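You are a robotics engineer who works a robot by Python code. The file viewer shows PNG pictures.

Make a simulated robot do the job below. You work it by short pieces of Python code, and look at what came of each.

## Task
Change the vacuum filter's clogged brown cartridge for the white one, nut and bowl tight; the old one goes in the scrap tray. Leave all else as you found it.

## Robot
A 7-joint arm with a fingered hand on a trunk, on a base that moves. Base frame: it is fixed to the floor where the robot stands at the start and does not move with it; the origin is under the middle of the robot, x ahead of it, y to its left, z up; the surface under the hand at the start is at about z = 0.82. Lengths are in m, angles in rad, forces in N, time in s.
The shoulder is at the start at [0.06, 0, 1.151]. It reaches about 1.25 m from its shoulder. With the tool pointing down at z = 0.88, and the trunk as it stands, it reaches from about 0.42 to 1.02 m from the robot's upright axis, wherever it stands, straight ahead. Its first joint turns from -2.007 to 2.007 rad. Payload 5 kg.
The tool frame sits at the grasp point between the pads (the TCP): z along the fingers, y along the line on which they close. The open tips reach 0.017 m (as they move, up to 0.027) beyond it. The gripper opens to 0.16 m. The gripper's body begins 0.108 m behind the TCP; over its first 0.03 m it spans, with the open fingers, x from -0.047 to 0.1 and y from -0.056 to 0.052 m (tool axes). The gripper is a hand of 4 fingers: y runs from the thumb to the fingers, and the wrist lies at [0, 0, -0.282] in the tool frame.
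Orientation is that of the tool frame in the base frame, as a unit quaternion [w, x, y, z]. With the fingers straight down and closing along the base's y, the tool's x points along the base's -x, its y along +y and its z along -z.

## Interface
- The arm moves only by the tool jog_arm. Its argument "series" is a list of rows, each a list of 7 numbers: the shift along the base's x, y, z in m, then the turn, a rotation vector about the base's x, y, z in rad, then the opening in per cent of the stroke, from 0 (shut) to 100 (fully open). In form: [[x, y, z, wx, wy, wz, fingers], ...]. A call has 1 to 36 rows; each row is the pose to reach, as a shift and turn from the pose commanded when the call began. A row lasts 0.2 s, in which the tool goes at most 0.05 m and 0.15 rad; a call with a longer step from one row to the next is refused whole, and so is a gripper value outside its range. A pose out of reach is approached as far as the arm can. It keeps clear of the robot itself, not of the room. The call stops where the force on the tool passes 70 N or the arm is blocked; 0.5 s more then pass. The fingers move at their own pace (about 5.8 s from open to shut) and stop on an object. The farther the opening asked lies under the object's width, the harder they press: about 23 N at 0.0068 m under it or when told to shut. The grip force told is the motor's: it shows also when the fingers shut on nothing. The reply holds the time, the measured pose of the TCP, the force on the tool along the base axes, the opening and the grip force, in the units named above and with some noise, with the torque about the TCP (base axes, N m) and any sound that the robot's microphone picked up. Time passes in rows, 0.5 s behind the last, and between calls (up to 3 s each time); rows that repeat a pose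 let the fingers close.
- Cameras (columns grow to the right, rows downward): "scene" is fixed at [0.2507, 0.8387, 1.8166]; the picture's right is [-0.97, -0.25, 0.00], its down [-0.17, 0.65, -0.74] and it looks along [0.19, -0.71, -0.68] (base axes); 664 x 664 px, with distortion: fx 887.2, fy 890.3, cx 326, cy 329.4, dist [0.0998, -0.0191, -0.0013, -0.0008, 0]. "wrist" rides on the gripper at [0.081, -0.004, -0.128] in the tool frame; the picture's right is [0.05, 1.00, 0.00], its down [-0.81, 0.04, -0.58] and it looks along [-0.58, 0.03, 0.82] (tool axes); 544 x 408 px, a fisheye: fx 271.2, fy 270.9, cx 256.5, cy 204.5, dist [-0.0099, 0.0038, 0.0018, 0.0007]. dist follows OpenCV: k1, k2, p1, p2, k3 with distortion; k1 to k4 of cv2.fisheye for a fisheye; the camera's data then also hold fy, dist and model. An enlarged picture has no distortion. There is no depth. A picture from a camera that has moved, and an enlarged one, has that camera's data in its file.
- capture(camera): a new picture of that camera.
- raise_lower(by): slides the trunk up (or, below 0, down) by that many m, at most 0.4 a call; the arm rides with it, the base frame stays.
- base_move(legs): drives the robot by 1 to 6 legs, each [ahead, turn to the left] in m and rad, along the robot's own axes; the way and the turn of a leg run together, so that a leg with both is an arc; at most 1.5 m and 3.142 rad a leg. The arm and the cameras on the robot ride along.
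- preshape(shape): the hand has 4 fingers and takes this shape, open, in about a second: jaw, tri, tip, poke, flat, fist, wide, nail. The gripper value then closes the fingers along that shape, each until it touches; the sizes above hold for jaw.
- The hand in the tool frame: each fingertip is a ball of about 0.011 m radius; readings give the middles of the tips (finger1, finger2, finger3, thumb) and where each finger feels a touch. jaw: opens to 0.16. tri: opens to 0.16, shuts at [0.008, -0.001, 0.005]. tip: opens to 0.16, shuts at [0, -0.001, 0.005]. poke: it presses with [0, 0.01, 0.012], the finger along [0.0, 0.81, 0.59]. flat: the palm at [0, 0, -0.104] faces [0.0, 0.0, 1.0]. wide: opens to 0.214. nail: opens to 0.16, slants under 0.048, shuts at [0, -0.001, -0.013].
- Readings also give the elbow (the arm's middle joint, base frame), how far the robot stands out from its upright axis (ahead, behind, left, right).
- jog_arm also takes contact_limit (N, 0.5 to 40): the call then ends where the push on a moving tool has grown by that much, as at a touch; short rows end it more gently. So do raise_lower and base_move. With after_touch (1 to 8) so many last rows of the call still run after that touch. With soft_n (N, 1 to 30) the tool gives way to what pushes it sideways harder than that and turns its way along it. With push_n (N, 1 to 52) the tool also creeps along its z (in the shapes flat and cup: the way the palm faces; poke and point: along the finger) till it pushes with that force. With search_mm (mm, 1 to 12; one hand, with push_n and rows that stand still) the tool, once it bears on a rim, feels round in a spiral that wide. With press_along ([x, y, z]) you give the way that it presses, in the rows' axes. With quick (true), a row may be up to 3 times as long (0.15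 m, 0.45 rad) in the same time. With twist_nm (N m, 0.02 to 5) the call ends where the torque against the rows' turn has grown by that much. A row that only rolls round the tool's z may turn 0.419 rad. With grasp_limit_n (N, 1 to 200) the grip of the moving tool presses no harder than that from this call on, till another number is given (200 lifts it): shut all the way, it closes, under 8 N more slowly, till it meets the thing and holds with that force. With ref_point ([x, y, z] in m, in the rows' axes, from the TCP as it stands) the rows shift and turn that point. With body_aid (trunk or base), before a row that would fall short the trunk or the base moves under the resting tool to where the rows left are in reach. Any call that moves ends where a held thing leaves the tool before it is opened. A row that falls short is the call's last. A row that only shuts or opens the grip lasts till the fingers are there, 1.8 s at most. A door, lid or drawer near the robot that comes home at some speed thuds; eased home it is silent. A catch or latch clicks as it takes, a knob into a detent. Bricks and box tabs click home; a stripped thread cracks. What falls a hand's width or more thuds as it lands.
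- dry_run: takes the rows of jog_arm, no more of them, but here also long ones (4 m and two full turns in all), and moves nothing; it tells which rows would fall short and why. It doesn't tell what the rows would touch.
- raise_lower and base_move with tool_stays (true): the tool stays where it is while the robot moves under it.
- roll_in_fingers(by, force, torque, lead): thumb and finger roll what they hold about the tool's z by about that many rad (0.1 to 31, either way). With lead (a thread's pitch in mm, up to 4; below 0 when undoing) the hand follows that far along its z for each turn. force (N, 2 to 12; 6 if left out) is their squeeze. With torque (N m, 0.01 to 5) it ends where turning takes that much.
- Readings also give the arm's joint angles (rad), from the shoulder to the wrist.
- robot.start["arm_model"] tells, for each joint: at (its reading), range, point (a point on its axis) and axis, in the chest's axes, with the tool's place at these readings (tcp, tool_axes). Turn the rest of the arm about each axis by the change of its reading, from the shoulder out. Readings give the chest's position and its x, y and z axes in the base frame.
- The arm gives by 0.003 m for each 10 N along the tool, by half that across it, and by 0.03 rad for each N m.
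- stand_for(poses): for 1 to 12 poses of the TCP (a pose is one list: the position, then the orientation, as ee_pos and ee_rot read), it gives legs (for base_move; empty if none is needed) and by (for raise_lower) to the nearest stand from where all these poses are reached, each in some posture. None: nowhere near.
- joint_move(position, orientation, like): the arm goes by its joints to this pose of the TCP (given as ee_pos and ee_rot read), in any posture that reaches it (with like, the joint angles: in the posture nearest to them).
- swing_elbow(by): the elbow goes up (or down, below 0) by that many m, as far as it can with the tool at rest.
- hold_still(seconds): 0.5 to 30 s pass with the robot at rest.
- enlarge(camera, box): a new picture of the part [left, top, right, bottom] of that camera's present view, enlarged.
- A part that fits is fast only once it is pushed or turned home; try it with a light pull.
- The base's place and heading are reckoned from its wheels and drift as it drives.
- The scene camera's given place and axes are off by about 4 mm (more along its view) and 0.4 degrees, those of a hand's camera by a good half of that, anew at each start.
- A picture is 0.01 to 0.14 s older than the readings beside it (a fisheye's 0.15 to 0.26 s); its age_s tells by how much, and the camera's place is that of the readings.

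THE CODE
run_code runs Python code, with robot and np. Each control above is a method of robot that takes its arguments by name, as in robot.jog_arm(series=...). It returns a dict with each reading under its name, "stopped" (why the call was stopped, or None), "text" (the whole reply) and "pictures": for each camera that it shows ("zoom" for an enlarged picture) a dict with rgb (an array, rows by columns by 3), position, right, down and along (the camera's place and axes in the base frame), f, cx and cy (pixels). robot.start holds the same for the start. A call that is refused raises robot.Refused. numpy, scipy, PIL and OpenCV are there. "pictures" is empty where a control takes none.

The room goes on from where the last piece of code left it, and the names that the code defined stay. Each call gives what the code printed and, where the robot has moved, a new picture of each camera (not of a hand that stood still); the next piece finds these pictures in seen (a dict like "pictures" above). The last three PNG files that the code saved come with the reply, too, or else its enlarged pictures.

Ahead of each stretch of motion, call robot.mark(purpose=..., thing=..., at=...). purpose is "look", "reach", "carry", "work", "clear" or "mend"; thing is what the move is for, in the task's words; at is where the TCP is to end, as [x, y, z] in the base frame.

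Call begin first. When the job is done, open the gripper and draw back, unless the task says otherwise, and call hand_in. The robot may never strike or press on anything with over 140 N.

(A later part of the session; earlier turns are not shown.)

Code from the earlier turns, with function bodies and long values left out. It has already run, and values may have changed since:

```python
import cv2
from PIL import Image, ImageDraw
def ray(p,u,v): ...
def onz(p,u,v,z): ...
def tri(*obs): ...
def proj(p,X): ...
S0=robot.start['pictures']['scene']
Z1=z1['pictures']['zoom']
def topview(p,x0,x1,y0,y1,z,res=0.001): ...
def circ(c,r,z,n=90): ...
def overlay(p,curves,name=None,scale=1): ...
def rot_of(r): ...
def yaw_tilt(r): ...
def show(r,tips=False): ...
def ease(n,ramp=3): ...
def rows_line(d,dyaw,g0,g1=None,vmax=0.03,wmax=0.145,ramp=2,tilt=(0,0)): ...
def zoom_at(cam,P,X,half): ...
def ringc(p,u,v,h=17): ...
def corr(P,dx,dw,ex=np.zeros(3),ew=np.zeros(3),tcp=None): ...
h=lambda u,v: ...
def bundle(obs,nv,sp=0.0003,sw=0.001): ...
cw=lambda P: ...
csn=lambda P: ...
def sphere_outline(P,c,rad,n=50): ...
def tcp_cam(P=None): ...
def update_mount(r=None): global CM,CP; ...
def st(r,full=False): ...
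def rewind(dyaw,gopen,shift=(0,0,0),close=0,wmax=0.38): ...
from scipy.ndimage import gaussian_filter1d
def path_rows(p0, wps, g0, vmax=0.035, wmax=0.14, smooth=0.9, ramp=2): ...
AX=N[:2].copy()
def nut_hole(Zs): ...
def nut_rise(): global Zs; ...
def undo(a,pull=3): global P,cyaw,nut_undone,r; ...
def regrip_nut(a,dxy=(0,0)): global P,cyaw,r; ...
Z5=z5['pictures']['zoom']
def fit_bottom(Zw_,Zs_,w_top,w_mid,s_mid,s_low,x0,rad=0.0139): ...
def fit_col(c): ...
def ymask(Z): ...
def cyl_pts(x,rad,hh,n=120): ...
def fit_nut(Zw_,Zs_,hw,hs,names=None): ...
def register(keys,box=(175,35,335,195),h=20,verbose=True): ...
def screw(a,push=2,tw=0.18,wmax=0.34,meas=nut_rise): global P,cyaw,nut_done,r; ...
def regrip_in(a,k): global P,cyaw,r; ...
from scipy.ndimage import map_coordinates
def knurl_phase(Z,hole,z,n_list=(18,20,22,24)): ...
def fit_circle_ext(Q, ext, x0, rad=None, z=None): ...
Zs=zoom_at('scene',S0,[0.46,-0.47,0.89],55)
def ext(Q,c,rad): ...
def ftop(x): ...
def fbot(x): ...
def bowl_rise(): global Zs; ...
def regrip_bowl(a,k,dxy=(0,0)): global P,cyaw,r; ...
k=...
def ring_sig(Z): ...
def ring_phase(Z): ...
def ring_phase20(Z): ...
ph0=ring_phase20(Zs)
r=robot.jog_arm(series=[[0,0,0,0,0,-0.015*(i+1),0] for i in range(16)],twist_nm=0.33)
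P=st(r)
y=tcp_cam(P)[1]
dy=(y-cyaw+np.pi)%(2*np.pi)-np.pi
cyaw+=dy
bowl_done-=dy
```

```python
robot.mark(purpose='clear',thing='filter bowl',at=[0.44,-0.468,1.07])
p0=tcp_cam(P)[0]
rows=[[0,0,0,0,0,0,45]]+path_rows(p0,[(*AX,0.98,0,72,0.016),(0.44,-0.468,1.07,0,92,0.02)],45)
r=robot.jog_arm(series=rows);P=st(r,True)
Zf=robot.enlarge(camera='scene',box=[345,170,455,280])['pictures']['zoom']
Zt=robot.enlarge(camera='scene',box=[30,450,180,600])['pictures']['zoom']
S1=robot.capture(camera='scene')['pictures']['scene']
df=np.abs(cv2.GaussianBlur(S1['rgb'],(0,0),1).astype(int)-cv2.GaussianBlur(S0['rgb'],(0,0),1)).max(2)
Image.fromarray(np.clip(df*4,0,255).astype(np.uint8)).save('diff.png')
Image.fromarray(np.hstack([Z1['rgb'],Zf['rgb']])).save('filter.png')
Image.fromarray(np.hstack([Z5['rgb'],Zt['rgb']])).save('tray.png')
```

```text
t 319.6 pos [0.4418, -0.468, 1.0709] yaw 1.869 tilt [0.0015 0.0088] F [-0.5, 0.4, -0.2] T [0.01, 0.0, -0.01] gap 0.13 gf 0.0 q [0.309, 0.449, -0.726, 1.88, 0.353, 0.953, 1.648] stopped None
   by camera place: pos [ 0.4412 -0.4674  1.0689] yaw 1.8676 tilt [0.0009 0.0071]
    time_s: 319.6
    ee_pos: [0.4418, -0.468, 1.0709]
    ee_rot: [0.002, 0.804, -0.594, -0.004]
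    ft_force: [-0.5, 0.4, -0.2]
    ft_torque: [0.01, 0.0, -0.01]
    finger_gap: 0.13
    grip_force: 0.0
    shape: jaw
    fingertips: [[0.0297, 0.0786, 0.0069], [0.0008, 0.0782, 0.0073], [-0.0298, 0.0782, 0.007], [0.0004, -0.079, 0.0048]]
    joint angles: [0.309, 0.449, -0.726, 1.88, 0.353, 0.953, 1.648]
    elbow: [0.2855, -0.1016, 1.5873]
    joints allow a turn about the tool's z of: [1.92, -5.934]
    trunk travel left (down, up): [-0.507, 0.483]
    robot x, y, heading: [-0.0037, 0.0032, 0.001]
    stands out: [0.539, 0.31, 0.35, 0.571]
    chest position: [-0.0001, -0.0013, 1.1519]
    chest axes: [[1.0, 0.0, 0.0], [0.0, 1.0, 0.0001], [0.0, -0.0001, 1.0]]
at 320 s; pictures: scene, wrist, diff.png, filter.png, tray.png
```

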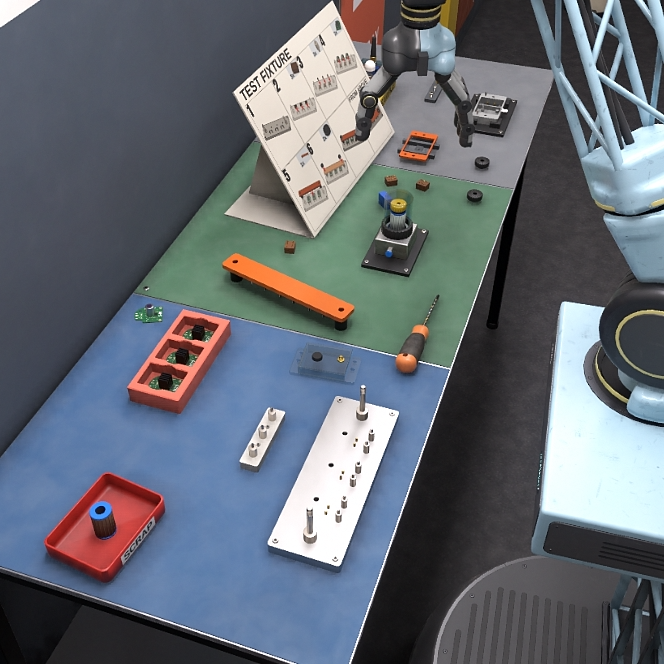

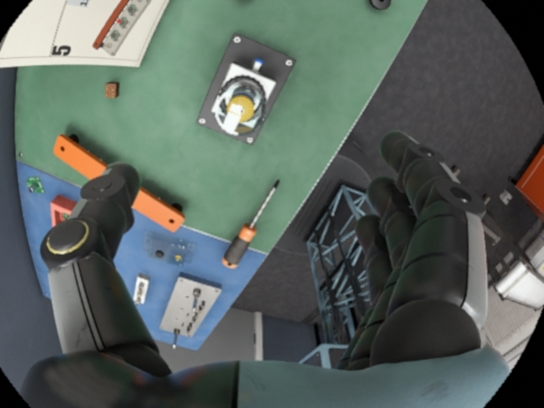

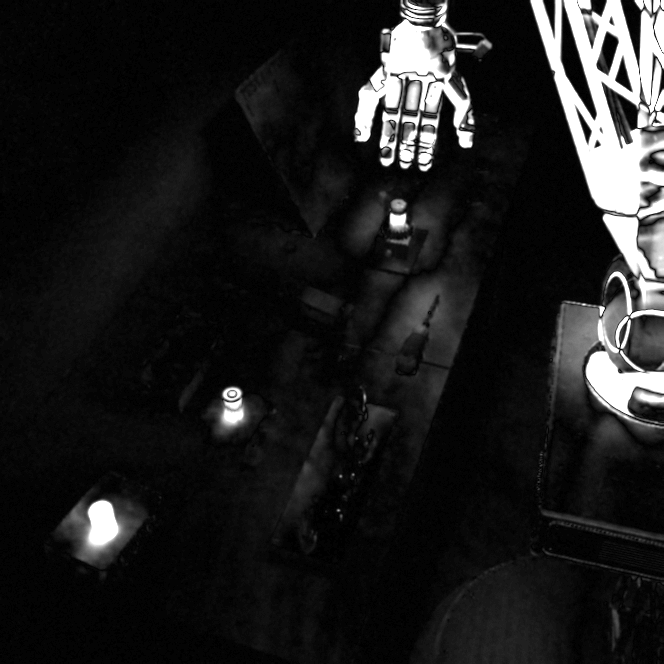

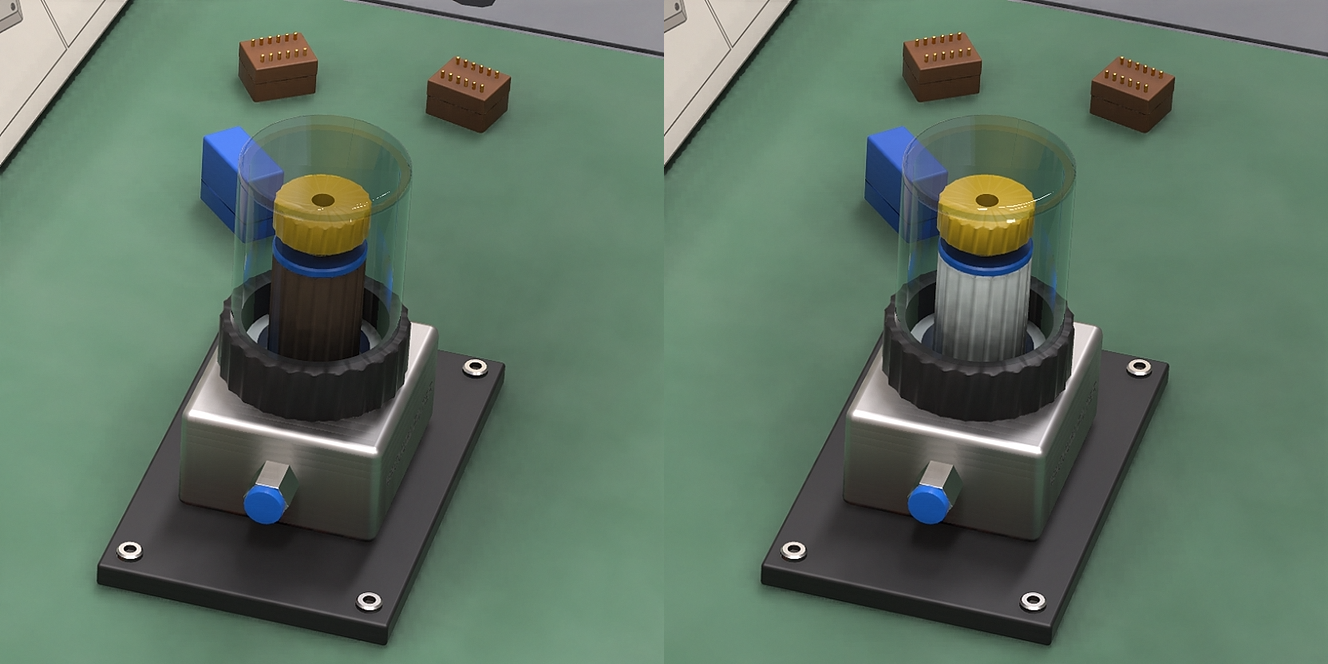

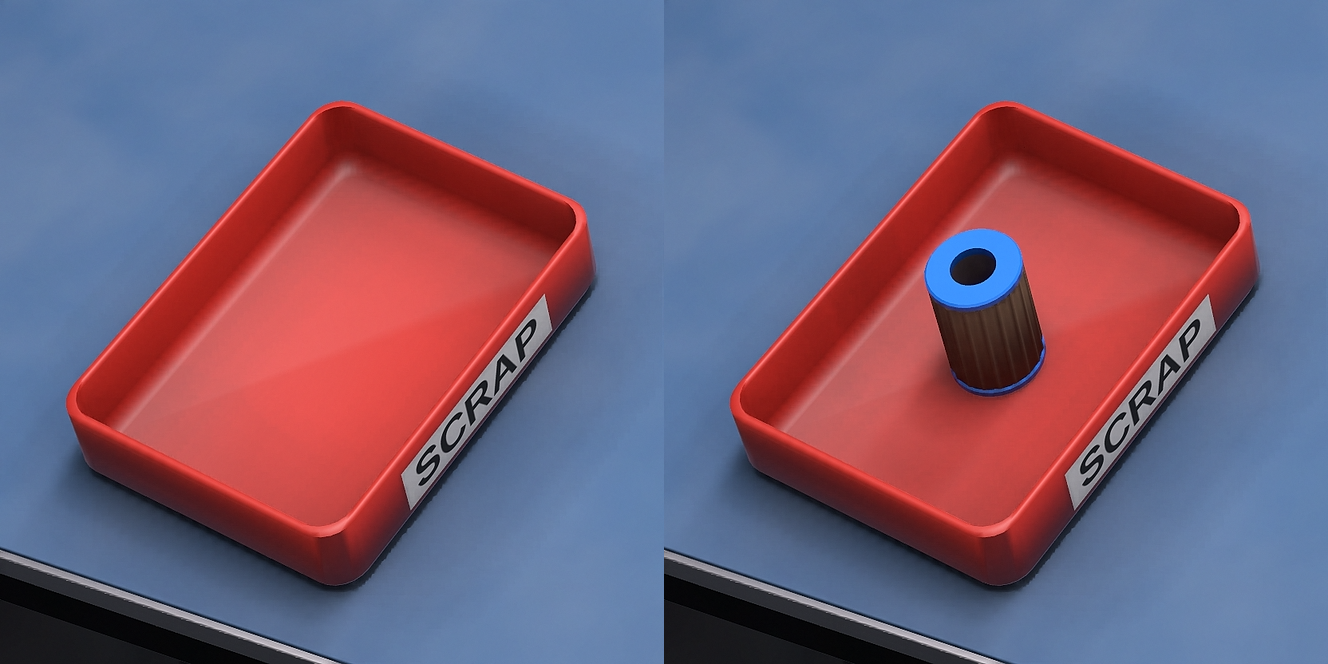

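Request:
hand_in()

```text
Handed in.
```

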